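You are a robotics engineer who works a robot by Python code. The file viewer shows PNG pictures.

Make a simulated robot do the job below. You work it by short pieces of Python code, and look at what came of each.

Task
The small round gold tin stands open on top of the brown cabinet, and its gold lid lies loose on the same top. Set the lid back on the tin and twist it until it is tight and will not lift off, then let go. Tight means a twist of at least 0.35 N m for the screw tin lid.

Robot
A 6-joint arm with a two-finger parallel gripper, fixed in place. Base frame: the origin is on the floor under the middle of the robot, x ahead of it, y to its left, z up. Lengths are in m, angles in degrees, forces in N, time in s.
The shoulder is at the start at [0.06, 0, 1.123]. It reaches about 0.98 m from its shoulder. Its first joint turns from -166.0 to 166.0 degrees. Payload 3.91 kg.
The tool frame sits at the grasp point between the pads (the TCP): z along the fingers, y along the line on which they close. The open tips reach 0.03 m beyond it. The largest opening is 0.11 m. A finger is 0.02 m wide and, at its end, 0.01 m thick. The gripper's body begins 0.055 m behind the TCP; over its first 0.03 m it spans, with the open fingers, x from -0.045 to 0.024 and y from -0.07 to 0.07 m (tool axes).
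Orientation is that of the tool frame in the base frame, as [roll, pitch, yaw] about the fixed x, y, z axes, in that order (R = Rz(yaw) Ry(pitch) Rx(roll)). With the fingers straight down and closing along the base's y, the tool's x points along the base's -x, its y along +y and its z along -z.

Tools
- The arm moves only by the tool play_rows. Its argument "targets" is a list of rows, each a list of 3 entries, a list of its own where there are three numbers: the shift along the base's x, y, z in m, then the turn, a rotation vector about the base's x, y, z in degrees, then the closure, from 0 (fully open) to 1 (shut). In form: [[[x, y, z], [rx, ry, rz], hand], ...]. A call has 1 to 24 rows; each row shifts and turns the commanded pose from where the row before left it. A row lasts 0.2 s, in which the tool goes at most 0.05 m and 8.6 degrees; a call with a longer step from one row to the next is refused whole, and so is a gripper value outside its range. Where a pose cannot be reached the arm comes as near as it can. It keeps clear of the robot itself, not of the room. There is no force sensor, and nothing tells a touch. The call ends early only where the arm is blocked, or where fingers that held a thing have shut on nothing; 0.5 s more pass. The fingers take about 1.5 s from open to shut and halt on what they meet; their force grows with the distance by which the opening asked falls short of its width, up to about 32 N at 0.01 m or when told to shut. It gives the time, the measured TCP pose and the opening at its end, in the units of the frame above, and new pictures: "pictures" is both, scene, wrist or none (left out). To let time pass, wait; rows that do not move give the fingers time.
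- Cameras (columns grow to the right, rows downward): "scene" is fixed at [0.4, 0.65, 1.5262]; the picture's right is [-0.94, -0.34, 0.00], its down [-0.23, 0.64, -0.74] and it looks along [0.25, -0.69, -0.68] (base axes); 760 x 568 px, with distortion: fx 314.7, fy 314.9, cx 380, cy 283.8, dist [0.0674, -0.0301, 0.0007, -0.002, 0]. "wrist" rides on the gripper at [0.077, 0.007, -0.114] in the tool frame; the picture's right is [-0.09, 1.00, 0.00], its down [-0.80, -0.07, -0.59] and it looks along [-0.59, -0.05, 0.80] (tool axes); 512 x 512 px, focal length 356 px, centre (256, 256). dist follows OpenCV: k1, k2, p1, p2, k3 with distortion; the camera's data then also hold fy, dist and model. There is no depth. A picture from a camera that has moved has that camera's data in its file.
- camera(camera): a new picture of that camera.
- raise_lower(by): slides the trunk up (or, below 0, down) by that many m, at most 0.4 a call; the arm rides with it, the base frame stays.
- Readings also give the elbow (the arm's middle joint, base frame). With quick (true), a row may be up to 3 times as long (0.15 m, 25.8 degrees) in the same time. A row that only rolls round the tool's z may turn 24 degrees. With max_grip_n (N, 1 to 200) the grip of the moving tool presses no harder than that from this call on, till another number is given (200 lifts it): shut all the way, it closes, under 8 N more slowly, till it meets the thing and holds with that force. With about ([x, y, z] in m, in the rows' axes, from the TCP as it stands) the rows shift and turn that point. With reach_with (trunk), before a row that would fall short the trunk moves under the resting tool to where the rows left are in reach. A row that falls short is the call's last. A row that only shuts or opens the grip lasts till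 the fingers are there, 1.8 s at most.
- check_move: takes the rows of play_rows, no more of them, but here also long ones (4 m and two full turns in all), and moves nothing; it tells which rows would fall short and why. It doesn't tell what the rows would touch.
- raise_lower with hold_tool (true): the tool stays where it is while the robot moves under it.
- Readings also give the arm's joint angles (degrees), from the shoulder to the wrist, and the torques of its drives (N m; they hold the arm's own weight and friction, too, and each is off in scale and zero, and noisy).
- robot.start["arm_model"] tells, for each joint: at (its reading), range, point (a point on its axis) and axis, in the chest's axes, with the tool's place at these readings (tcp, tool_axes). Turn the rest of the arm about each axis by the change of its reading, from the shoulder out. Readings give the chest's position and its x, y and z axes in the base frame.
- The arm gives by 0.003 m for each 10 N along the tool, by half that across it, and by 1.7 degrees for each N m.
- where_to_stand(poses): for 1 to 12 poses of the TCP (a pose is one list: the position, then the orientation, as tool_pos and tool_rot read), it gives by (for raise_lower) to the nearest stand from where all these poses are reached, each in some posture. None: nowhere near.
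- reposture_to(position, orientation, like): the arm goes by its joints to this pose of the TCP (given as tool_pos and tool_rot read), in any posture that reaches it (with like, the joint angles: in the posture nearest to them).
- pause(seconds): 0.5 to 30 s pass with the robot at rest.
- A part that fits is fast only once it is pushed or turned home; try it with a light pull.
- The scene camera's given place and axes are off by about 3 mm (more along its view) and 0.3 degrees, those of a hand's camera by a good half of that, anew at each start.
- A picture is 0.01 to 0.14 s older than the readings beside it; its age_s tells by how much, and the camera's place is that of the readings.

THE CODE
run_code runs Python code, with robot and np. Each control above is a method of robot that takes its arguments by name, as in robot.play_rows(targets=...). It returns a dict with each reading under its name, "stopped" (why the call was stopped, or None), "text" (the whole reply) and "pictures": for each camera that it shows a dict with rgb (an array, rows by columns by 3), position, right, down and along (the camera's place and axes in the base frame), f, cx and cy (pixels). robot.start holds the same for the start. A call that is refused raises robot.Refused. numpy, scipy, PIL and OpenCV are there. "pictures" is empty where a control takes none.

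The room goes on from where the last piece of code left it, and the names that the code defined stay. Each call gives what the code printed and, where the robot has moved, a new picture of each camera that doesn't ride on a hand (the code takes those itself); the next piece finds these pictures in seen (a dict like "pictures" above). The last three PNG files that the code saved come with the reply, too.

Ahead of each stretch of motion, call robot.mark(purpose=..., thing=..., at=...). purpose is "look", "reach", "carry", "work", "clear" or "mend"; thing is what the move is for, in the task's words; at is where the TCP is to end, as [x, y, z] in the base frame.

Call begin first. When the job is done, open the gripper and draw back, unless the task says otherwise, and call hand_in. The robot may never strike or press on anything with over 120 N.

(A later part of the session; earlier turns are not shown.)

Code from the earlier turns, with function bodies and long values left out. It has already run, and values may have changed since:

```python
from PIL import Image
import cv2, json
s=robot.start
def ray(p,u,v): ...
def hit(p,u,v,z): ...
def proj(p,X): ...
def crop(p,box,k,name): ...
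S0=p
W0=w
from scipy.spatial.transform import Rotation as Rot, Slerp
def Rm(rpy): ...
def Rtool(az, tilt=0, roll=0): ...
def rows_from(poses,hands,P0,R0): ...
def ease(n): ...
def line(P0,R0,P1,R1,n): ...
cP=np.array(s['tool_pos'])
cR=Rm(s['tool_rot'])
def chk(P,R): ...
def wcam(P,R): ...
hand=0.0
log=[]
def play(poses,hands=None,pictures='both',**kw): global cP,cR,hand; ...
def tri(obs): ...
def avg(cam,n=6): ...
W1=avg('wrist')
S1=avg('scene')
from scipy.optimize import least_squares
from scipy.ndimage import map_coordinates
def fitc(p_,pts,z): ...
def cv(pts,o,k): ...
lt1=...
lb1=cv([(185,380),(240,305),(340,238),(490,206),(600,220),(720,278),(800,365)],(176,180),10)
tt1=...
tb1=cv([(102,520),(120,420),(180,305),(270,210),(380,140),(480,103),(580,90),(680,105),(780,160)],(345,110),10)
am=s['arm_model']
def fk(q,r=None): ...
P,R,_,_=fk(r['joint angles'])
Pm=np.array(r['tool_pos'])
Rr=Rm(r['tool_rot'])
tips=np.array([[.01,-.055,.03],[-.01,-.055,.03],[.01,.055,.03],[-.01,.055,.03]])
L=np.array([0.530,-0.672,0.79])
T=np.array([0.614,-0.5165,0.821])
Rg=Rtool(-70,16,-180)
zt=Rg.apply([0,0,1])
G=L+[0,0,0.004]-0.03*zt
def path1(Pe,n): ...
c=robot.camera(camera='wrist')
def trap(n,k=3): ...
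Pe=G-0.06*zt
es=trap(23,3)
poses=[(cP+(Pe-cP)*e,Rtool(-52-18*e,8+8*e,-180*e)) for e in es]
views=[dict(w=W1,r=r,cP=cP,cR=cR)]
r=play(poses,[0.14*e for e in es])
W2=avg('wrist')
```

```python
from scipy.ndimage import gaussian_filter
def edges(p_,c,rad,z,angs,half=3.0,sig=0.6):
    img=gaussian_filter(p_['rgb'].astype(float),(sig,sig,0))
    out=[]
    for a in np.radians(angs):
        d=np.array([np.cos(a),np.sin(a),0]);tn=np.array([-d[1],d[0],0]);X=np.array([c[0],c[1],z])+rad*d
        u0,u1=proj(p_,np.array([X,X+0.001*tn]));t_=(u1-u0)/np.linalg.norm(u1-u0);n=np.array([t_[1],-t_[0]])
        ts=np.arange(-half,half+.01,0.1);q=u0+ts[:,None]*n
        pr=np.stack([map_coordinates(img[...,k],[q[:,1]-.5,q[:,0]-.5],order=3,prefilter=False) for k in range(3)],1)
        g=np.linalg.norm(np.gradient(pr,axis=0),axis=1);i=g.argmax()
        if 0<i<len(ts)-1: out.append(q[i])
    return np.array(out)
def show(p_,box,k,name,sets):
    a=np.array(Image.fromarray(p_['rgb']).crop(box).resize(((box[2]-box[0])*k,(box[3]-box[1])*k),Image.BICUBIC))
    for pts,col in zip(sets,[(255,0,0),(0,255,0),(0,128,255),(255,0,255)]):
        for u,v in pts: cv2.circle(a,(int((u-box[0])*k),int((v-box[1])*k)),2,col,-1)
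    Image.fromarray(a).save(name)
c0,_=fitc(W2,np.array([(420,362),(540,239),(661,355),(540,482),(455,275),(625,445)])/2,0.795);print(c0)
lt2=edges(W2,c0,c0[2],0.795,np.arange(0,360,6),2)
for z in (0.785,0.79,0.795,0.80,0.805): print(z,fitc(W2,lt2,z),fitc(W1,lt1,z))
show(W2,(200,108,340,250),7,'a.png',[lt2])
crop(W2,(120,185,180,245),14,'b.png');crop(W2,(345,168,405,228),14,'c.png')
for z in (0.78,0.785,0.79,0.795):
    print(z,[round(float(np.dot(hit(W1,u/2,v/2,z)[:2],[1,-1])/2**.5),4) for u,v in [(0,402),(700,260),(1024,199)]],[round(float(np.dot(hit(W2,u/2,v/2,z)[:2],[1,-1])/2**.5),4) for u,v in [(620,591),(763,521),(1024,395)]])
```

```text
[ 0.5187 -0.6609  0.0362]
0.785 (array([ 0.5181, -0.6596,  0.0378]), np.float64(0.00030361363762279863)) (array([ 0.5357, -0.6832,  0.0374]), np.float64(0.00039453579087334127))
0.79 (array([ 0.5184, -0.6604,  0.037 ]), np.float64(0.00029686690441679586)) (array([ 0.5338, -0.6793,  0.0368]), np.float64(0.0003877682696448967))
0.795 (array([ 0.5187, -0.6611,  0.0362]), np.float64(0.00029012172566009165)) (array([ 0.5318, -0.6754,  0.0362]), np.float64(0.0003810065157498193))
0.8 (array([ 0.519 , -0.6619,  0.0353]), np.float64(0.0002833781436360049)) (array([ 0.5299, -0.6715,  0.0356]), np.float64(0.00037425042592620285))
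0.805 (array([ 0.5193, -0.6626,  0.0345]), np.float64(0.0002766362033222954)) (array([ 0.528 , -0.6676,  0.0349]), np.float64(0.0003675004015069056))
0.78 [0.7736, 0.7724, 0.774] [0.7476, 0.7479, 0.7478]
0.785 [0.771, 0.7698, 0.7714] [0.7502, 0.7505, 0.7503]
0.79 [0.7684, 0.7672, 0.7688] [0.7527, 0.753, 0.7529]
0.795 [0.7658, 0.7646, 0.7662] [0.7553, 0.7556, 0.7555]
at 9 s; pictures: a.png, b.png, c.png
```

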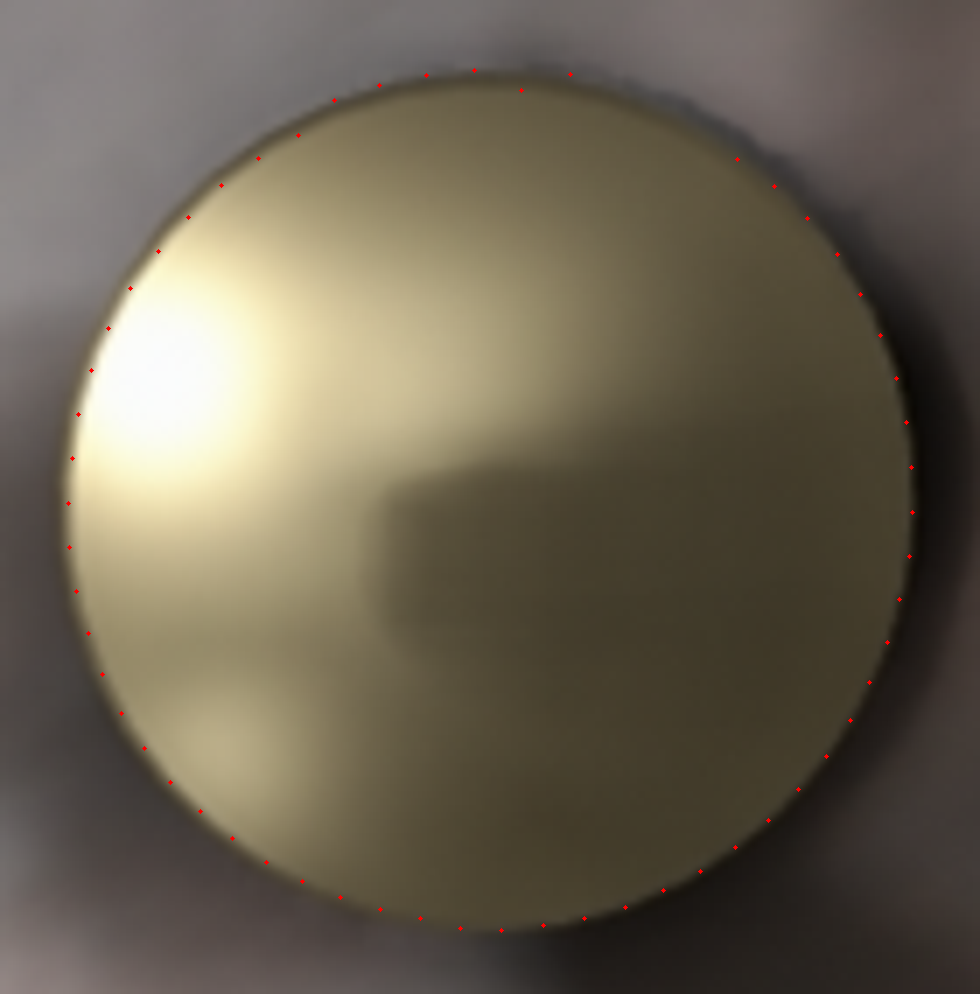

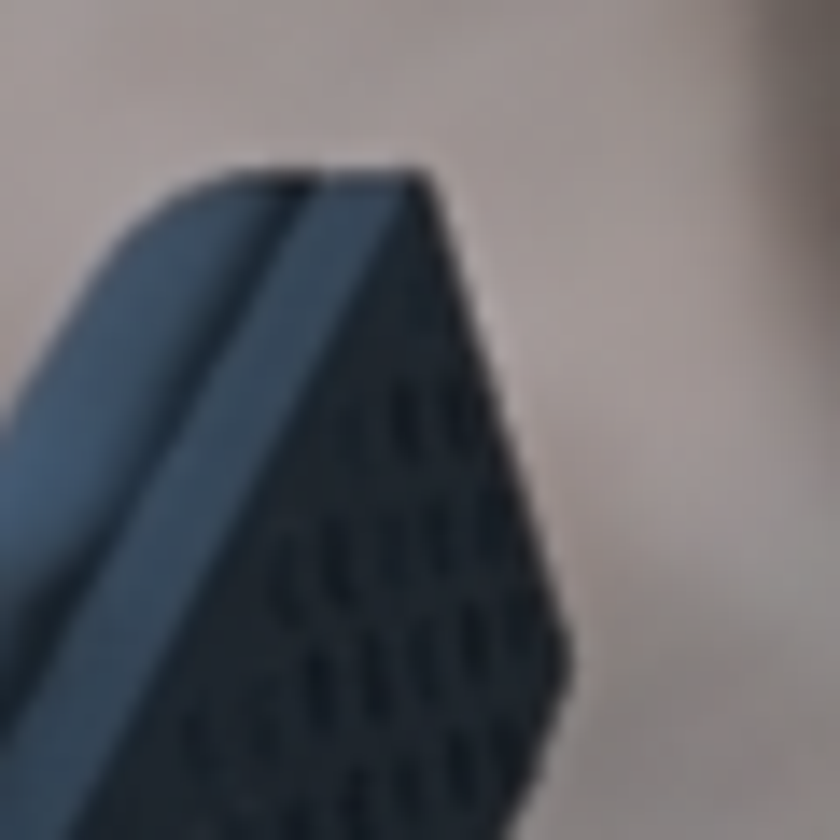

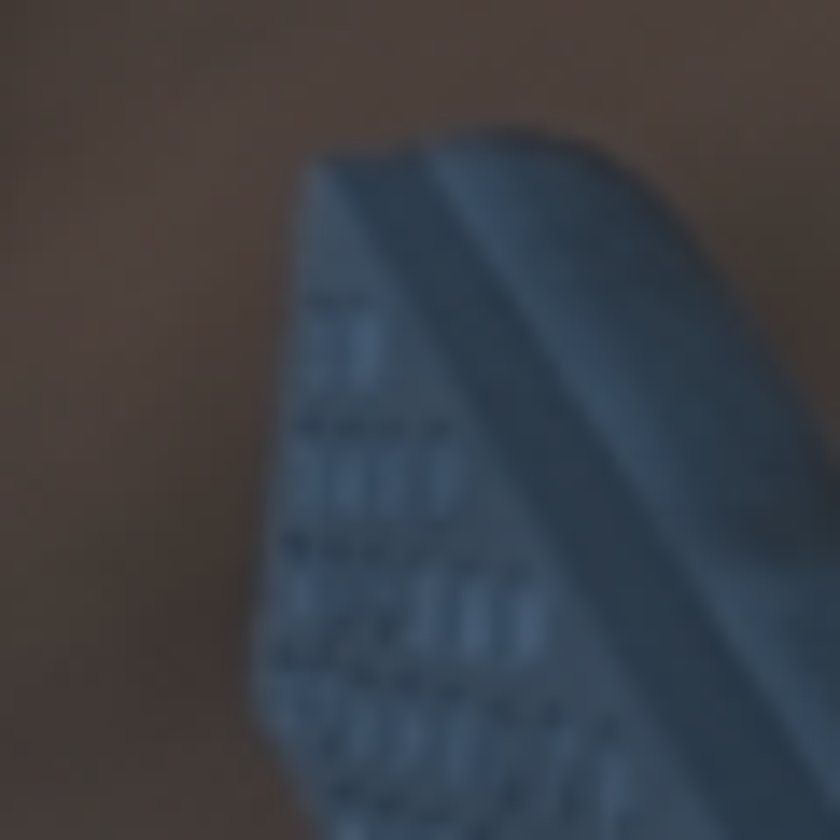

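```python
print('tile X',hit(W0,851/3,40+330/3,0),hit(S0,451,368,0),hit(S0,353,420,0))
for v_ in views:
    w_=v_['w'];Rr=Rm(v_['r']['tool_rot']);print(Rr.inv().apply(w_['position']-np.array(v_['r']['tool_pos'])),Rr.inv().apply(w_['right']),Rr.inv().apply(w_['along']))
Rr=Rm(s['tool_rot']);print(Rr.inv().apply(W0['position']-np.array(s['tool_pos'])),Rr.inv().apply(W0['right']),Rr.inv().apply(W0['along']))
S2=avg('scene')
def gam(p_,g=0.6):
    q=dict(p_);q['rgb']=(255*(p_['rgb']/255.)**g).astype(np.uint8);return q
crop(gam(S1),(290,170,590,450),4,'a.png')
crop(gam(W0),(0,0,512,320),3,'b.png')
crop(gam(W1),(0,0,512,320),3,'c.png')
```

```text
tile X [ 0.3664 -0.4083 -0.    ] [ 0.3629 -0.3985  0.    ] [0.7566 0.0476 0.    ]
[ 0.0777  0.0067 -0.1159] [-0.0876  0.9961 -0.0015] [-0.5944 -0.0512  0.8026]
[ 0.0761  0.0078 -0.1139] [-0.0884  0.996  -0.0007] [-0.5931 -0.052   0.8033]
[ 0.076   0.0052 -0.1141] [-0.0865  0.9963  0.0004] [-0.5934 -0.0519  0.8032]
at 9 s; pictures: a.png, b.png, c.png
```

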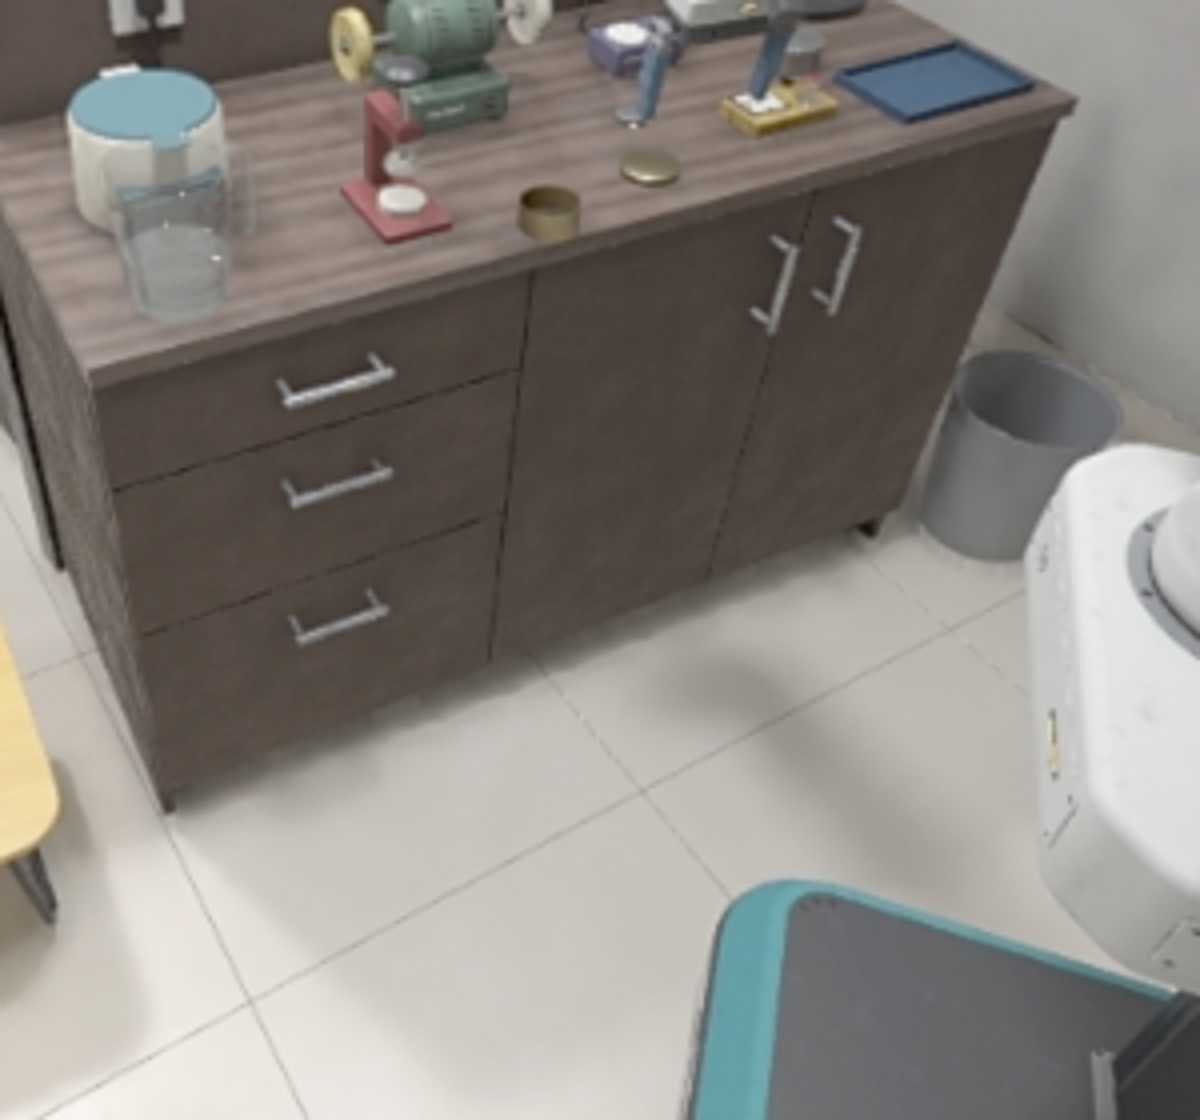

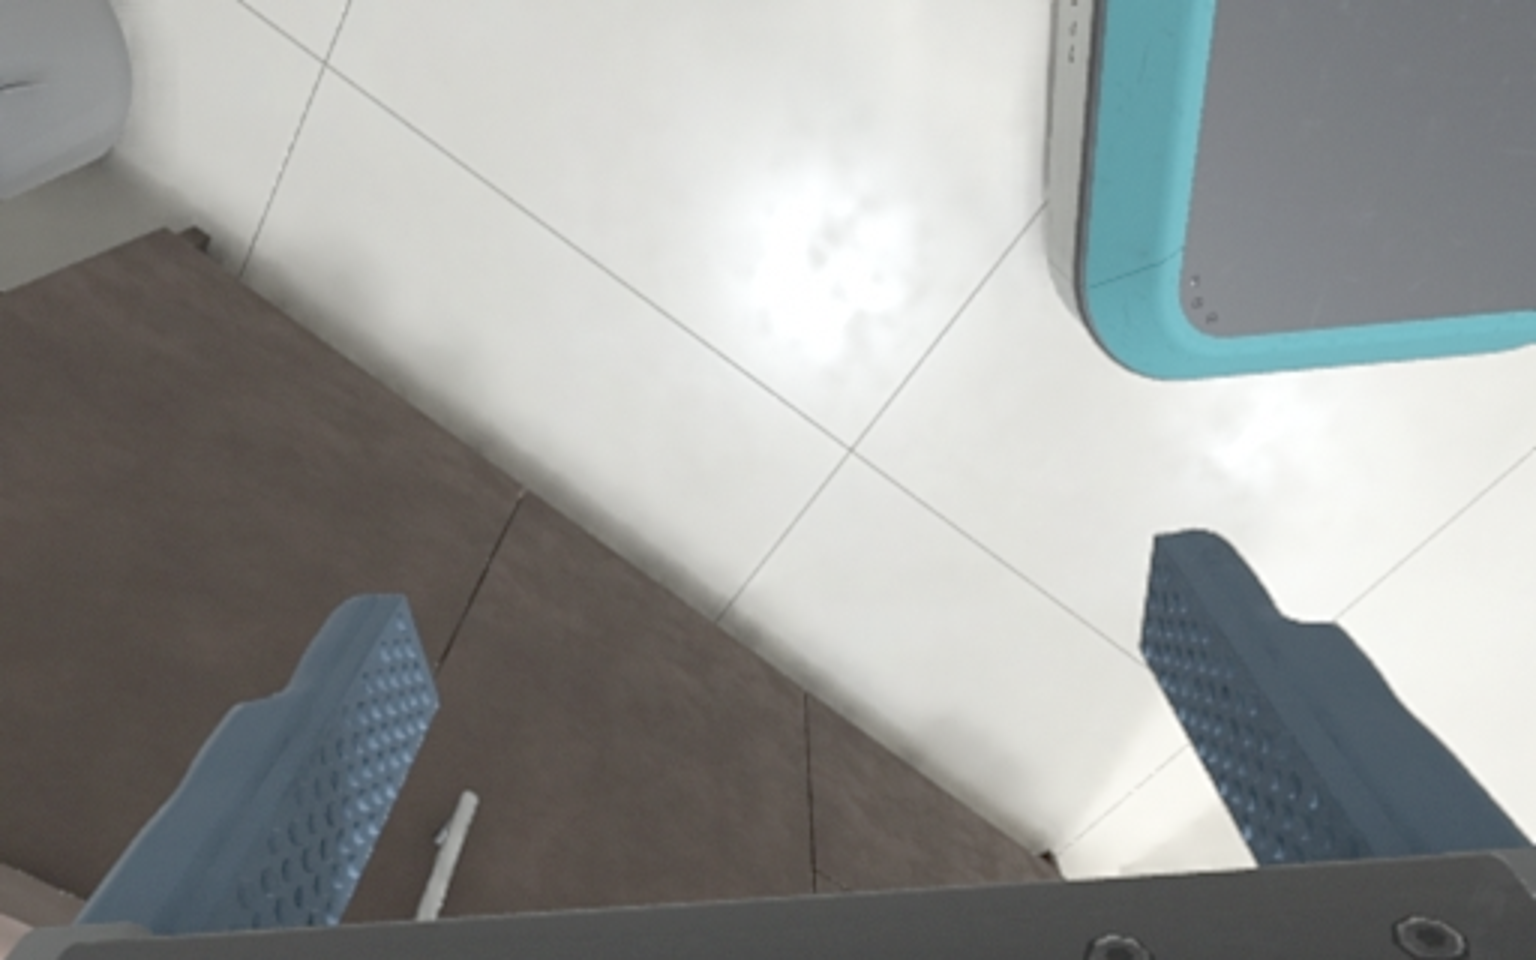

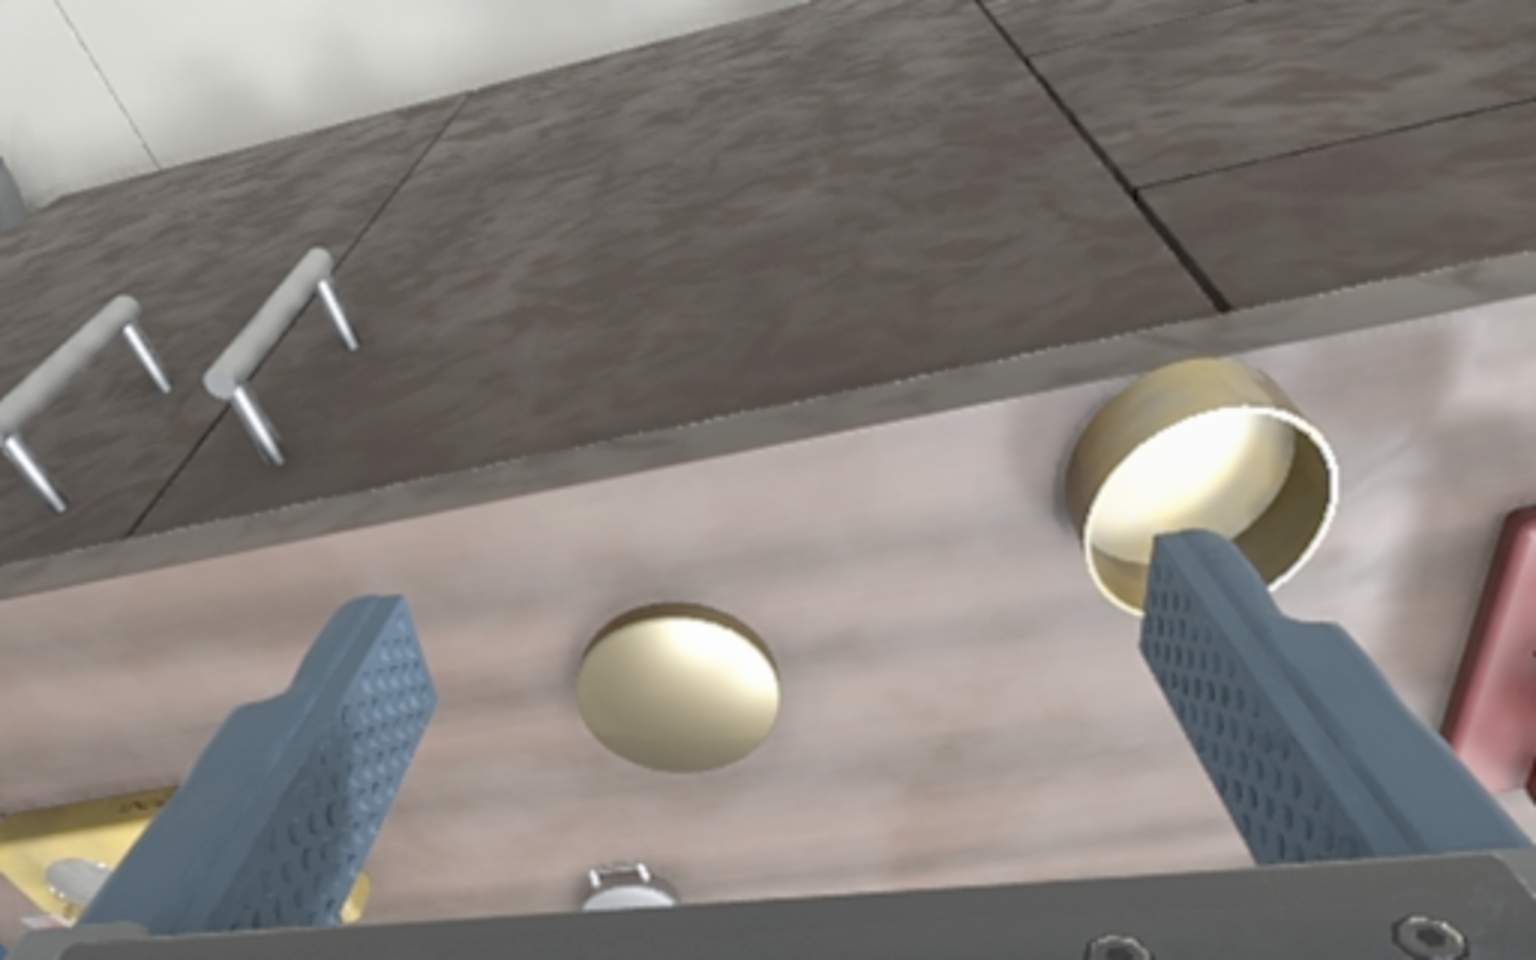

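```python
pc0=np.array([0.0768,0.0067,-0.1143]);rt=np.array([-0.0872,0.9962,0]);al=np.array([-0.5935,-0.0519,0.8032]);al/=np.linalg.norm(al);rt-=al*(rt@al);rt/=np.linalg.norm(rt)
Mc0=np.stack([rt,np.cross(al,rt),al],1)
def camM(p_): return Rot.from_matrix(np.stack([p_['right'],p_['down'],p_['along']],1)).as_matrix()
def tool_of(p_):
    M=camM(p_)@Mc0.T;return p_['position']-M@pc0,M
views=[dict(w=W0,r=s,cP=np.array(s['tool_pos']),cR=Rm(s['tool_rot']))]+views[-2:]
for v_ in views: print(tool_of(v_['w'])[0],Rot.from_matrix(tool_of(v_['w'])[1]).as_euler('xyz',degrees=True),v_['r']['tool_pos'],v_['cP'])
def mk(p_,o,M):
    q=dict(p_);q.update(position=o,right=M[:,0],down=M[:,1],along=M[:,2]);return q
def rays(p_,pts):
    pts=np.asarray(pts,float)
    if 'dist' in p_: return np.array([ray(p_,u,v) for u,v in pts])
    d=((pts[:,0:1]-p_['cx'])*p_['right']+(pts[:,1:2]-p_['cy'])*p_['down'])/p_['f']+p_['along']
    return d/np.linalg.norm(d,axis=1,keepdims=True)
def hits(p_,pts,z):
    d=rays(p_,pts);return p_['position']+d*((z-p_['position'][2])/d[:,2:3])
def rcirc(p_,pts,c,rad,z):
    X=hits(p_,pts,z);return (np.linalg.norm(X[:,:2]-c,axis=1)-rad)/np.linalg.norm(X-p_['position'],axis=1)*p_['f']*min(1,(10/len(pts))**.5)
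def rline(p_,pts,X,d):
    n=np.cross(X-p_['position'],d);n/=np.linalg.norm(n);return rays(p_,pts)@n*p_['f']
sp=lambda u,v:(290+u/4,170+v/4);wp=lambda u,v:(u/3,v/3)
PT={'P1':{'S':sp(898,512),0:wp(165,228),1:wp(66,196)},'P2':{'S':sp(708,582),0:wp(524,490),1:wp(469,92)},'P3':{'S':sp(490,662),0:wp(805,692)},
'P4':{'S':sp(503,514),0:wp(814,873),1:wp(1026,60)},'P5':{'S':sp(520,371),1:wp(1134,191)},
'At':{'S':sp(774,239),1:wp(279,461)},'Ab':{'S':sp(755,311),1:wp(354,347)},'Bt':{'S':sp(838,220),1:wp(61,508)},'Bb':{'S':sp(816,293),1:wp(167,389),0:wp(438,842)},
'X1':{'S':sp(644,791),0:wp(851,450)},'X2':{'S':sp(948,630),0:wp(325,63)},'X3':{'S':sp(250,1001)}}
tipobs=[(0.1099,[(134.4,198.0),(146.1,233.2),(384.7,178.5),(380.0,215.6)]),(0.0948,[(120+428/14,185+168/14),(120+576/14,185+668/14),(345+305/14,168+157/14),(345+248/14,168+690/14)])]
X0=dict(cm=np.zeros(6),sc=np.zeros(6),psi=[0.785],b=[0.79],a=[-0.64,-0.24,0.16,-0.2,-0.28],z=[0.06,0.33,0.57,0.68,0.55],tile=[0.365,-0.40,0.85,0.6],edge=[0.76],zt=[0.79],lid=[0.524,-0.667,0.036,0.009],tin=[0.61,-0.513,0.034,0.031],tip=[0.0095,0.03],v0=np.zeros(6),v1=np.zeros(6),v2=np.zeros(6))
EDGE={'S':[sp(90,370),sp(1077,99)],1:[wp(0,602),wp(1050,389),wp(1536,297)],2:[(310,295.5),(381.5,260.5),(512,197.5)]}
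CIRC=[(1,'lid',1,lt1),(1,'lid',0,lb1),(2,'lid',1,lt2),(1,'tin',1,tt1),(1,'tin',0,tb1)]
def unpack(x):
    o={};i=0
    for k,v in X0.items(): o[k]=x[i:i+len(v)];i+=len(v)
    return o
def cams(o):
    pc=pc0+o['cm'][:3];Mc=Rot.from_rotvec(o['cm'][3:]).as_matrix()@Mc0
    C={'T':mk(W0,pc,Mc),'S':mk(S0,S0['position']+o['sc'][:3],Rot.from_rotvec(o['sc'][3:]).as_matrix()@camM(S0))};TP={}
    for i,v_ in enumerate(views):
        P,M=tool_of(v_['w']);P=P+o[f'v{i}'][:3];M=Rot.from_rotvec(o[f'v{i}'][3:]).as_matrix()@M
        C[i]=mk(v_['w'],P+M@pc,M@Mc);TP[i]=(P,M)
    return C,TP
extra=lambda o,C,TP:{}
def resid(x,det=False):
    o=unpack(x);C,TP=cams(o);E={}
    E['cm']=o['cm']/np.array([.002]*3+[.0035]*3);E['sc']=o['sc']/np.array([.004]*3+[.005]*3)
    for i,v_ in enumerate(views):
        E[f'v{i}']=np.r_[o[f'v{i}']/np.array([.0007]*3+[.001]*3),(TP[i][0]-v_['r']['tool_pos'])/.0012]
    ps=o['psi'][0];ea=np.array([np.cos(ps),np.sin(ps),0]);eb=np.array([np.sin(ps),-np.cos(ps),0]);ez=np.array([0,0,1.])
    F=lambda i,j:o['a'][i]*ea+o['b'][0]*eb+o['z'][j]*ez
    t=o['tile'];ta=np.array([np.cos(t[2]),np.sin(t[2]),0]);tb=np.cross(ta,ez);X1=np.array([t[0],t[1],0])
    Wd=dict(P1=F(0,0),P2=F(1,0),P3=F(2,0),P4=F(2,1),P5=F(2,2),At=F(3,3),Ab=F(3,4),Bt=F(4,3),Bb=F(4,4),X1=X1,X2=X1-t[3]*ta,X3=X1+t[3]*ta)
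    for k,ob in PT.items(): E[k]=np.concatenate([proj(C[c],Wd[k])[0]-uv for c,uv in ob.items()])/0.6
    E['tl']=np.r_[rline(C[1],[wp(56,0),wp(161,168)],Wd['X2'],tb),rline(C[0],[wp(243,275)],Wd['X2'],tb),rline(C[0],[wp(720,622),wp(1047,203)],X1,tb),rline(C[0],[wp(1070,847),wp(1536,448)],Wd['X3'],tb),rline(C[0],[wp(1143,665)],X1,ta)]/0.5
    E['vl']=np.r_[rline(C[1],[wp(127,536)],Wd['P2'],ez),rline(C[1],[wp(1226,308),wp(978,0)],Wd['P3'],ez),rline(C[0],[wp(439,668)],Wd['P2'],ez),rline(C[1],[wp(812,0)],Wd['P2'],ea)]/0.5
    z0=o['zt'][0]
    E['edge']=np.concatenate([rline(C[c],pts,o['edge'][0]*eb+z0*ez,ea) for c,pts in EDGE.items()])/0.5
    for n_,(c,k,top,pts) in enumerate(CIRC): E[f'c{n_}']=rcirc(C[c],pts,o[k][:2],o[k][2],z0+top*o[k][3])/0.5
    E['sl']=np.r_[proj(C['S'],np.r_[o['lid'][:2],z0+o['lid'][3]])[0]-(410+768/18,190+388/18),proj(C['S'],np.r_[o['tin'][:2],z0+o['tin'][3]])[0]-(410+314/18,190+543/18)]/0.5
    w_,zz=o['tip']
    E['tips']=np.concatenate([(proj(C['T'],np.array([[w_,-op/2,zz],[-w_,-op/2,zz],[w_,op/2,zz],[-w_,op/2,zz]]))-np.array(ob)).ravel() for op,ob in tipobs])/0.5
    E['tp']=np.array([(zz-0.03)/0.001])
    E.update(extra(o,C,TP))
    return E if det else np.concatenate(list(E.values()))
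def solve(verbose=True):
    global o,C,TP
    f=least_squares(resid,np.concatenate([np.array(v,float) for v in X0.values()]),x_scale=0.001)
    o=unpack(f.x);sd=unpack(np.sqrt(np.diag(np.linalg.inv(f.jac.T@f.jac))));C,TP=cams(o)
    for k in o:
        X0[k]=o[k]
        if k not in('a','z','b','tile'): print(k,o[k],'+-',sd[k])
    print({k:round(float(np.sqrt(np.mean(v**2))),2) for k,v in resid(f.x,True).items()})
solve()
print(TP[2][0],TP[2][1].T@(np.r_[o['lid'][:2],o['zt']]-TP[2][0]))
```

```text
[ 0.0234 -0.4686  1.0237] [-179.9733   -0.0059 -179.9614] [0.0226, -0.4671, 1.0239] [ 0.0226 -0.4671  1.0239]
[ 0.4712 -0.5276  0.9811] [-179.8798    7.8658  128.0718] [0.4717, -0.5284, 0.9795] [ 0.47 -0.53  0.98]
[ 0.5228 -0.6515  0.88  ] [179.8797 -16.0172 -69.7714] [0.524, -0.6516, 0.8806] [ 0.5215 -0.6487  0.8805]
cm [ 0.0004 -0.0001  0.0004  0.0018  0.0068  0.0102] +- [0.0002 0.0003 0.0009 0.0012 0.0012 0.0013]
sc [ 0.0055 -0.0091  0.0053 -0.0042  0.0059 -0.0018] +- [0.003  0.0033 0.0028 0.002  0.0019 0.0021]
psi [0.7712] +- [0.0017]
edge [0.7595] +- [0.0005]
zt [0.7958] +- [0.0013]
lid [ 0.5222 -0.6622  0.0345  0.0083] +- [0.0005 0.0006 0.0002 0.0004]
tin [ 0.6063 -0.5134  0.0334  0.0293] +- [0.0007 0.0006 0.0002 0.0005]
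tip [0.0093 0.0294] +- [0.0001 0.0008]
v0 [-0.0016 -0.0031  0.0013  0.0046 -0.0048 -0.0024] +- [0.0006 0.0006 0.0006 0.0009 0.0009 0.0009]
v1 [ 0.0008  0.0018 -0.0021  0.0023  0.0064 -0.0015] +- [0.0005 0.0005 0.0005 0.0009 0.0008 0.0009]
v2 [ 0.0009  0.0016  0.0002  0.0003  0.0002 -0.0005] +- [0.0005 0.0006 0.0005 0.001  0.001  0.001 ]
{'cm': 1.45, 'sc': 1.35, 'v0': 3.22, 'v1': 2.79, 'v2': 1.03, 'P1': 5.2, 'P2': 3.39, 'P3': 2.84, 'P4': 4.42, 'P5': 3.76, 'At': 3.71, 'Ab': 2.82, 'Bt': 6.48, 'Bb': 16.83, 'X1': 1.54, 'X2': 1.89, 'X3': 1.39, 'tl': 1.56, 'vl': 9.19, 'edge': 2.28, 'c0': 0.6, 'c1': 0.7, 'c2': 0.43, 'c3': 0.46, 'c4': 0.88, 'sl': 3.02, 'tips': 1.41, 'tp': 0.61}
[ 0.5237 -0.6499  0.8802] [-0.0127  0.0055  0.0842]
at 9 s; pictures: none, as the robot has not moved
```

```python
PT['Ab'][0]=PT['Bb'].pop(0)
solve()
print(TP[2][0],TP[2][1].T@(np.r_[o['lid'][:2],o['zt']]-TP[2][0]))
E=resid(np.concatenate(list(X0.values())),True)
for k in ('P1','P2','P3','P4','P5','At','Ab','Bt','Bb','vl','edge','sl','tips'): print(k,E[k].round(1))
```

```text
cm [ 0.0009 -0.0007  0.0013  0.0022  0.0027  0.0022] +- [0.0002 0.0003 0.0009 0.0012 0.0012 0.0013]
sc [-0.001  -0.0015  0.0031 -0.0042  0.0008  0.0002] +- [0.0031 0.0033 0.0028 0.002  0.0019 0.0021]
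psi [0.7845] +- [0.0018]
edge [0.7604] +- [0.0006]
zt [0.7985] +- [0.0013]
lid [ 0.5226 -0.6641  0.034   0.0088] +- [0.0005 0.0006 0.0002 0.0004]
tin [ 0.6056 -0.5153  0.0335  0.0285] +- [0.0007 0.0006 0.0002 0.0005]
tip [0.0094 0.0299] +- [0.0001 0.0008]
v0 [-0.0003  0.0003 -0.0003  0.0005 -0.0001 -0.0001] +- [0.0006 0.0006 0.0006 0.0009 0.0009 0.0009]
v1 [-0.0007 -0.0004 -0.0006 -0.0001  0.0007 -0.0003] +- [0.0005 0.0005 0.0005 0.0009 0.0008 0.0009]
v2 [ 0.0012  0.0002  0.0006  0.0001 -0.     -0.0002] +- [0.0005 0.0006 0.0005 0.001  0.001  0.001 ]
{'cm': 0.6, 'sc': 0.5, 'v0': 0.49, 'v1': 0.7, 'v2': 0.66, 'P1': 1.19, 'P2': 1.2, 'P3': 0.76, 'P4': 0.67, 'P5': 0.64, 'At': 0.25, 'Ab': 0.35, 'Bt': 0.32, 'Bb': 0.36, 'X1': 0.55, 'X2': 0.71, 'X3': 0.71, 'tl': 0.51, 'vl': 0.97, 'edge': 0.89, 'c0': 0.66, 'c1': 0.7, 'c2': 0.4, 'c3': 0.44, 'c4': 0.98, 'sl': 0.64, 'tips': 0.57, 'tp': 0.14}
[ 0.524  -0.6513  0.8807] [-0.0116  0.0056  0.0822]
P1 [ 0.1 -1.3  1.2  1.2 -1.9  0.6]
P2 [-0.4 -0.4 -0.  -1.   2.6 -0.7]
P3 [-0.9  1.2  0.2 -0.1]
P4 [ 0.8 -1.3  0.  -0.5  0.  -0.5]
P5 [ 0.4 -1.  -0.7 -0.1]
At [-0.2 -0.   0.2  0.4]
Ab [-0.3  0.  -0.1  0.2  0.1 -0.8]
Bt [-0.6  0.3  0.   0. ]
Bb [-0.5 -0.2 -0.2  0.4]
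vl [-0.5  0.7  0.  -1.4 -1.4]
edge [-0.7  0.5 -0.4 -2.   0.9  0.1  0.7  0.4]
sl [ 0.6 -0.3  0.3  1.1]
tips [ 0.   0.7 -0.5  0.7  0.  -1.  -0.7  0.5  0.8 -0.   0.5 -0.7  0.2  0.4
  0.7 -0.3]
at 9 s; pictures: none, as the robot has not moved
```

```python
Rg=Rtool(-70,13,-180);zt=Rg.apply([0,0,1])
off=TP[2][0]-cP
G=np.r_[o['lid'][:2],o['zt'][0]+0.0032]-0.03*zt
ck=robot.check_move(targets=rows_from(line(cP,cR,G-off,Rg,6),[hand]*6,cP,cR))['text'];print(ck,G,off)
def addview(r,n=6):
    w_=avg('wrist',n);views.append(dict(w=w_,r=r,cP=cP,cR=cR));i=len(views)-1;X0[f'v{i}']=np.zeros(6)
    C_,TP_=cams({k:np.array(v) for k,v in X0.items()});print('view',i,TP_[i][0],Rot.from_matrix(TP_[i][1]).as_euler('xyz',degrees=True),'off',TP_[i][0]-cP);return i,C_[i]
if ck.startswith('every'):
    robot.mark(purpose='reach',thing='gold lid',at=G.tolist())
    r=play(line(cP,cR,G-off-0.011*zt,Rg,6))
    i,c3=addview(r)
    lt3=edges(c3,o['lid'],o['lid'][2],o['zt'][0]+o['lid'][3],np.arange(0,360,6),5)
    show(c3,(100,80,420,320),4,'w.png',[lt3])
    print(fitc(c3,lt3,o['zt'][0]+o['lid'][3]))
```

```text
every row is in reach [ 0.5203 -0.6578  0.8309] [ 0.0025 -0.0026  0.0002]
time_s: 10.3
tool_pos: [0.5175, -0.6559, 0.8419]
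tool_rot: [179.9, -13.3, -70.0]
opening: 0.0948
joint angles: [54.1, 80.2, 0.0, 33.2, -4.5, 54.0, -162.0]
joint torques: [1.31, -29.51, -0.19, -8.25, 0.11, -0.34, -0.06]
elbow: [0.2944, -0.3249, 1.1558]
joints allow a turn about the tool's z of: [330.0, -10.0]
trunk travel left (down, up): [-0.548, 0.062]
chest position: [0.0019, 0.0006, 1.1223]
chest axes: [[1.0, 0.0002, -0.0002], [-0.0002, 1.0, 0.0001], [0.0002, -0.0001, 1.0]]
view 3 [ 0.518  -0.6564  0.8431] [179.8593 -13.2787 -69.916 ] off [ 0.001  -0.0035  0.0016]
(array([ 0.5222, -0.6643,  0.0342]), np.float64(0.00034472064673307125))
at 10 s; pictures: scene, w.png
```

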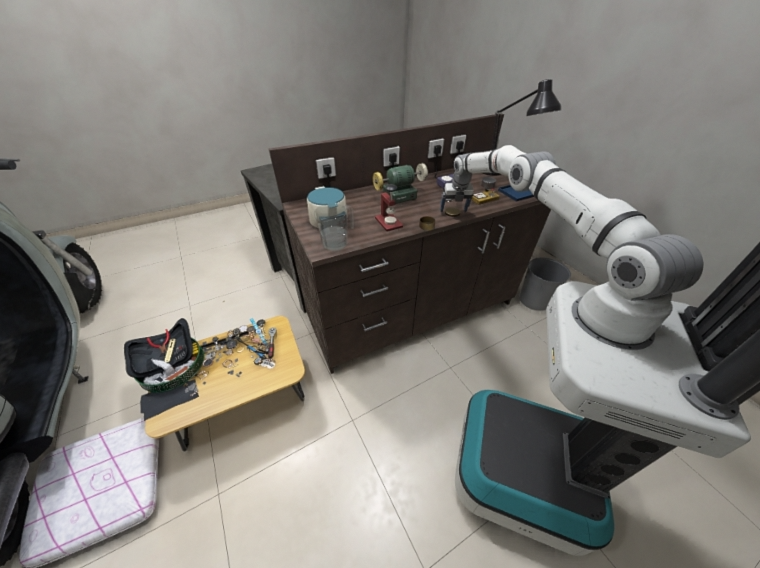

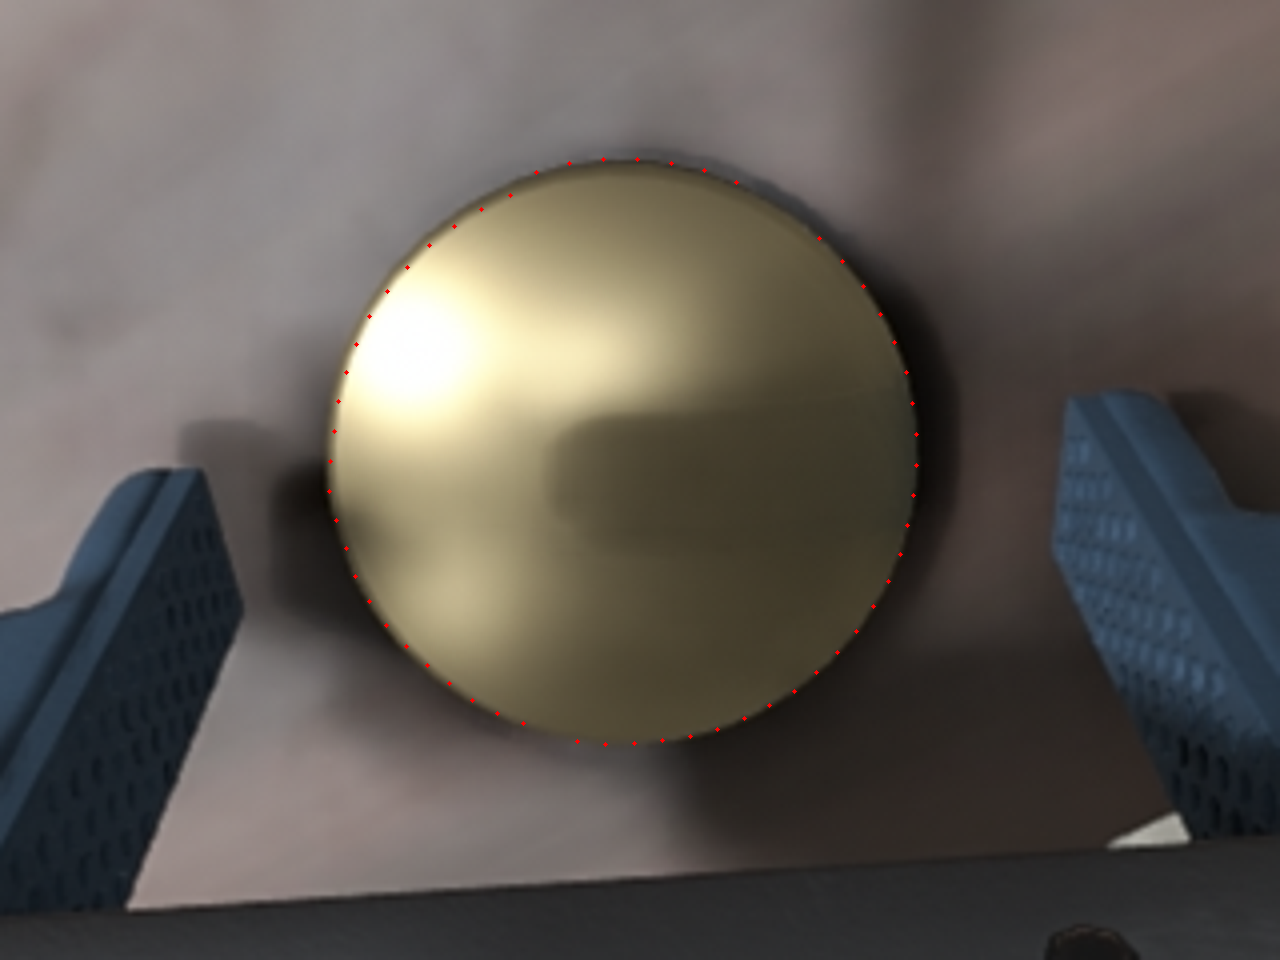

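```python
CIRC.append((3,'lid',1,lt3));solve()
off=TP[3][0]-cP
G=np.r_[o['lid'][:2],o['zt'][0]+0.0030]-0.03*TP[3][1][:,2]
print(G,off)
robot.mark(purpose='reach',thing='gold lid',at=G.tolist())
ps=line(cP,cR,G-off,Rg,3)
r=play(ps+[ps[-1]]*2,[0.18,0.22,0.26,0.28,1.0],max_grip_n=16)
i,c4=addview(r)
lt4=edges(c4,o['lid'],o['lid'][2],o['zt'][0]+o['lid'][3],np.arange(0,360,6),5)
show(c4,(100,80,420,320),4,'w.png',[lt4])
print(fitc(c4,lt4,o['zt'][0]+o['lid'][3]))
```

```text
cm [ 0.0009 -0.0007  0.0013  0.0021  0.0028  0.0023] +- [0.0002 0.0003 0.0009 0.0012 0.0012 0.0013]
sc [-0.0011 -0.0015  0.0032 -0.0042  0.0007  0.    ] +- [0.0031 0.0033 0.0028 0.002  0.0019 0.002 ]
psi [0.7844] +- [0.0018]
edge [0.7604] +- [0.0005]
zt [0.7987] +- [0.0012]
lid [ 0.5224 -0.6642  0.0341  0.0088] +- [0.0004 0.0004 0.0001 0.0004]
tin [ 0.6054 -0.5154  0.0335  0.0285] +- [0.0006 0.0005 0.0002 0.0005]
tip [0.0094 0.0298] +- [0.0001 0.0008]
v0 [-0.0003  0.0003 -0.0003  0.0005 -0.0001 -0.0001] +- [0.0006 0.0006 0.0006 0.0009 0.0009 0.0009]
v1 [-0.0008 -0.0005 -0.0005 -0.0002  0.0008 -0.0004] +- [0.0005 0.0005 0.0005 0.0009 0.0008 0.0009]
v2 [ 0.001   0.0002  0.0008  0.0001  0.     -0.0002] +- [0.0004 0.0004 0.0005 0.001  0.001  0.001 ]
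v3 [ 0.0002  0.0003 -0.0006 -0.0001  0.      0.    ] +- [0.0004 0.0004 0.0005 0.001  0.001  0.001 ]
{'cm': 0.61, 'sc': 0.52, 'v0': 0.49, 'v1': 0.76, 'v2': 0.63, 'v3': 0.41, 'P1': 1.18, 'P2': 1.21, 'P3': 0.75, 'P4': 0.67, 'P5': 0.65, 'At': 0.25, 'Ab': 0.35, 'Bt': 0.33, 'Bb': 0.36, 'X1': 0.55, 'X2': 0.71, 'X3': 0.72, 'tl': 0.51, 'vl': 0.97, 'edge': 0.89, 'c0': 0.64, 'c1': 0.72, 'c2': 0.41, 'c3': 0.44, 'c4': 0.98, 'c5': 0.61, 'sl': 0.64, 'tips': 0.58, 'tp': 0.15}
[ 0.5201 -0.6577  0.8309] [ 0.0012 -0.0032  0.001 ]
time_s: 12.6
tool_pos: [0.521, -0.6557, 0.8311]
tool_rot: [180.0, -13.1, -69.8]
opening: 0.069
joint angles: [54.1, 82.0, 0.0, 31.1, -4.4, 54.4, -162.1]
joint torques: [1.09, -28.17, -0.36, -7.09, 0.25, -0.4, -0.05]
elbow: [0.2953, -0.3258, 1.1406]
joints allow a turn about the tool's z of: [330.0, -10.0]
trunk travel left (down, up): [-0.548, 0.062]
chest position: [0.0017, 0.0008, 1.1223]
chest axes: [[1.0, 0.0001, 0.0], [-0.0001, 1.0, -0.0002], [0.0, 0.0002, 1.0]]
view 4 [ 0.5197 -0.6559  0.8317] [-179.9276  -13.187   -69.9393] off [ 0.0008 -0.0014  0.0018]
(array([ 0.5223, -0.6642,  0.0341]), np.float64(0.0005570539928123923))
at 13 s; pictures: scene, w.png
```

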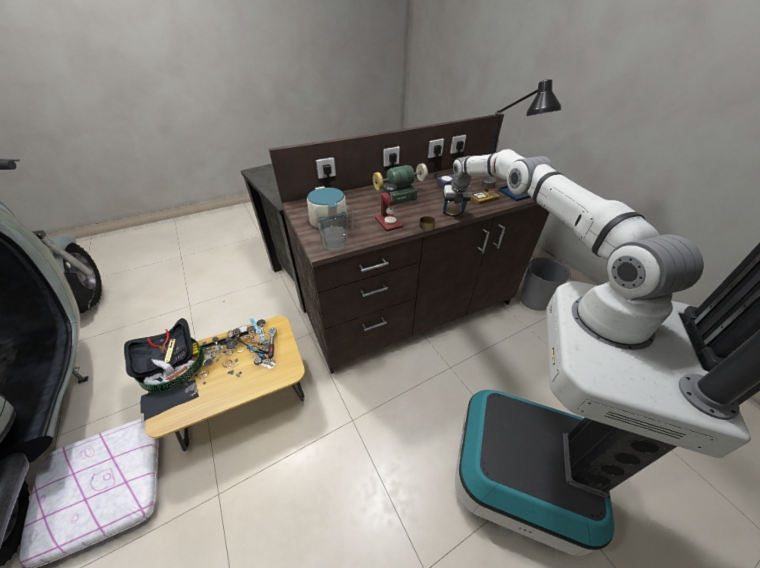

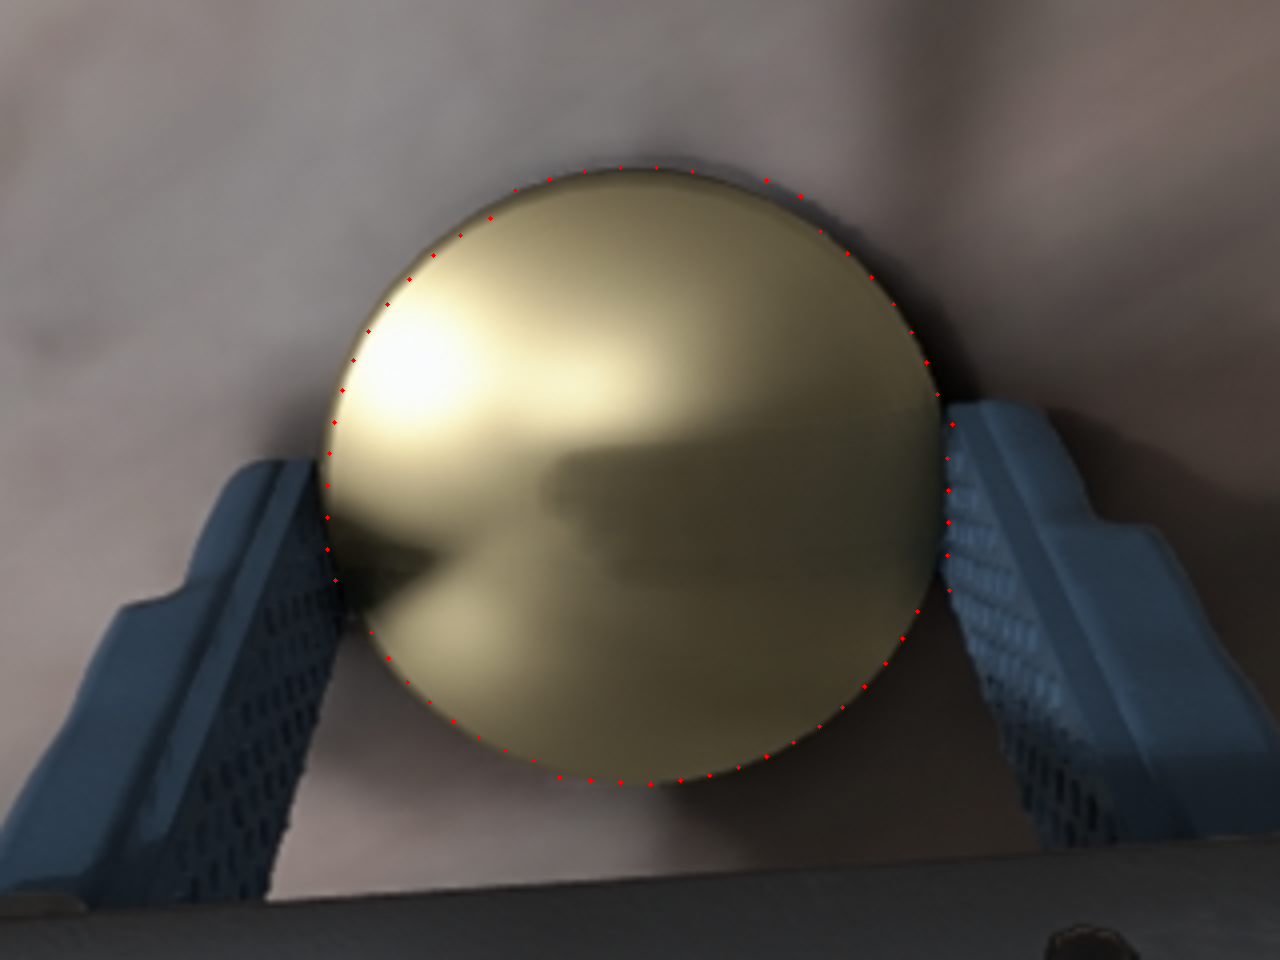

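```python
keep=(np.abs(lt4[:,1]-205)>22)
CIRC.append((4,'lid',1,lt4[keep]))
def extra(o,C,TP):
    P,M=TP[4];return {'touch':np.array([((P+M@np.array([-o['tip'][0],0,o['tip'][1]]))[2]-o['zt'][0])/0.001])}
solve()
lid_t=TP[4][1].T@(np.r_[o['lid'][:2],o['zt']]-TP[4][0]);n_t=TP[4][1].T@[0,0,1];print('lid in tool',lid_t,n_t)
def bez(pts,e):
    pts=[np.array(q,float) for q in pts]
    while len(pts)>1: pts=[a+(b-a)*e for a,b in zip(pts,pts[1:])]
    return pts[0]
off=np.array([0.0012,-0.002,0.0012])
Rw=Rtool(-63,13,-180);Rp=Rtool(-59,13,-180)
Pw=np.array([0.538,-0.568,0.875])-Rw.apply(lid_t)
Pp=np.r_[o['tin'][:2],o['zt'][0]+o['tin'][3]]-Rp.apply(lid_t)
robot.mark(purpose='carry',thing='gold lid',at=Pp.tolist())
ps=[(bez([cP,cP+[0,0,0.045],Pw-off+[-0.012,-0.05,0],Pw-off],e),Rtool(-70+7*e,13,-180)) for e in ease(10)]
r=play(ps)
i,c5=addview(r)
zr=o['zt'][0]+o['tin'][3]
circ=lambda c,rad,z,angs=np.arange(0,360,10):np.stack([c[0]+rad*np.cos(np.radians(angs)),c[1]+rad*np.sin(np.radians(angs)),np.full(len(angs),z)],1)
show(c5,(20,80,380,320),4,'w.png',[lt4,proj(c5,circ(o['tin'],o['tin'][2],zr))])
```

```text
cm [ 0.0009 -0.0007  0.0012  0.0021  0.0028  0.0024] +- [0.0002 0.0003 0.0009 0.0012 0.0012 0.0013]
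sc [-0.0011 -0.0016  0.0035 -0.0042  0.0006  0.    ] +- [0.0031 0.0033 0.0028 0.002  0.0019 0.002 ]
psi [0.7844] +- [0.0017]
edge [0.7605] +- [0.0005]
zt [0.7991] +- [0.0011]
lid [ 0.5224 -0.6642  0.034   0.0087] +- [0.0003 0.0004 0.0001 0.0004]
tin [ 0.6053 -0.5156  0.0334  0.0284] +- [0.0006 0.0005 0.0002 0.0005]
tip [0.0094 0.0298] +- [0.0001 0.0008]
v0 [-0.0003  0.0003 -0.0003  0.0004 -0.0001 -0.0001] +- [0.0006 0.0006 0.0006 0.0009 0.0009 0.0009]
v1 [-0.0007 -0.0007 -0.0004 -0.0002  0.0007 -0.0004] +- [0.0004 0.0005 0.0005 0.0009 0.0008 0.0009]
v2 [ 0.001   0.0002  0.0008  0.0001  0.     -0.0002] +- [0.0003 0.0004 0.0005 0.001  0.001  0.001 ]
v3 [ 0.0002  0.0003 -0.0005 -0.0001  0.      0.    ] +- [0.0003 0.0004 0.0004 0.001  0.001  0.001 ]
v4 [ 0.0003  0.0003 -0.0003 -0.0001  0.      0.    ] +- [0.0003 0.0004 0.0004 0.001  0.001  0.001 ]
{'cm': 0.6, 'sc': 0.53, 'v0': 0.48, 'v1': 0.75, 'v2': 0.63, 'v3': 0.41, 'v4': 0.38, 'P1': 1.18, 'P2': 1.21, 'P3': 0.76, 'P4': 0.67, 'P5': 0.65, 'At': 0.26, 'Ab': 0.34, 'Bt': 0.34, 'Bb': 0.36, 'X1': 0.55, 'X2': 0.71, 'X3': 0.73, 'tl': 0.52, 'vl': 0.96, 'edge': 0.93, 'c0': 0.66, 'c1': 0.67, 'c2': 0.41, 'c3': 0.44, 'c4': 0.98, 'c5': 0.61, 'c6': 1.13, 'sl': 0.64, 'tips': 0.58, 'tp': 0.2, 'touch': 1.12}
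lid in tool [0.0013 0.0007 0.0334] [ 0.2282 -0.0012 -0.9736]
time_s: 15.0
tool_pos: [0.5333, -0.5606, 0.9084]
tool_rot: [180.0, -13.0, -63.0]
opening: 0.069
joint angles: [48.9, 60.0, 0.0, 65.3, -4.8, 42.2, -162.7]
joint torques: [1.51, -26.81, -0.11, -7.87, 0.14, -0.3, -0.07]
elbow: [0.2971, -0.2747, 1.2888]
joints allow a turn about the tool's z of: [330.0, -10.0]
trunk travel left (down, up): [-0.548, 0.062]
chest position: [0.0019, 0.0008, 1.1223]
chest axes: [[1.0, 0.0001, -0.0002], [-0.0001, 1.0, -0.0001], [0.0002, 0.0001, 1.0]]
view 5 [ 0.5348 -0.5602  0.9082] [179.9638 -13.0924 -63.0216] off [ 0.0014 -0.0023  0.0021]
at 15 s; pictures: scene, w.png
```

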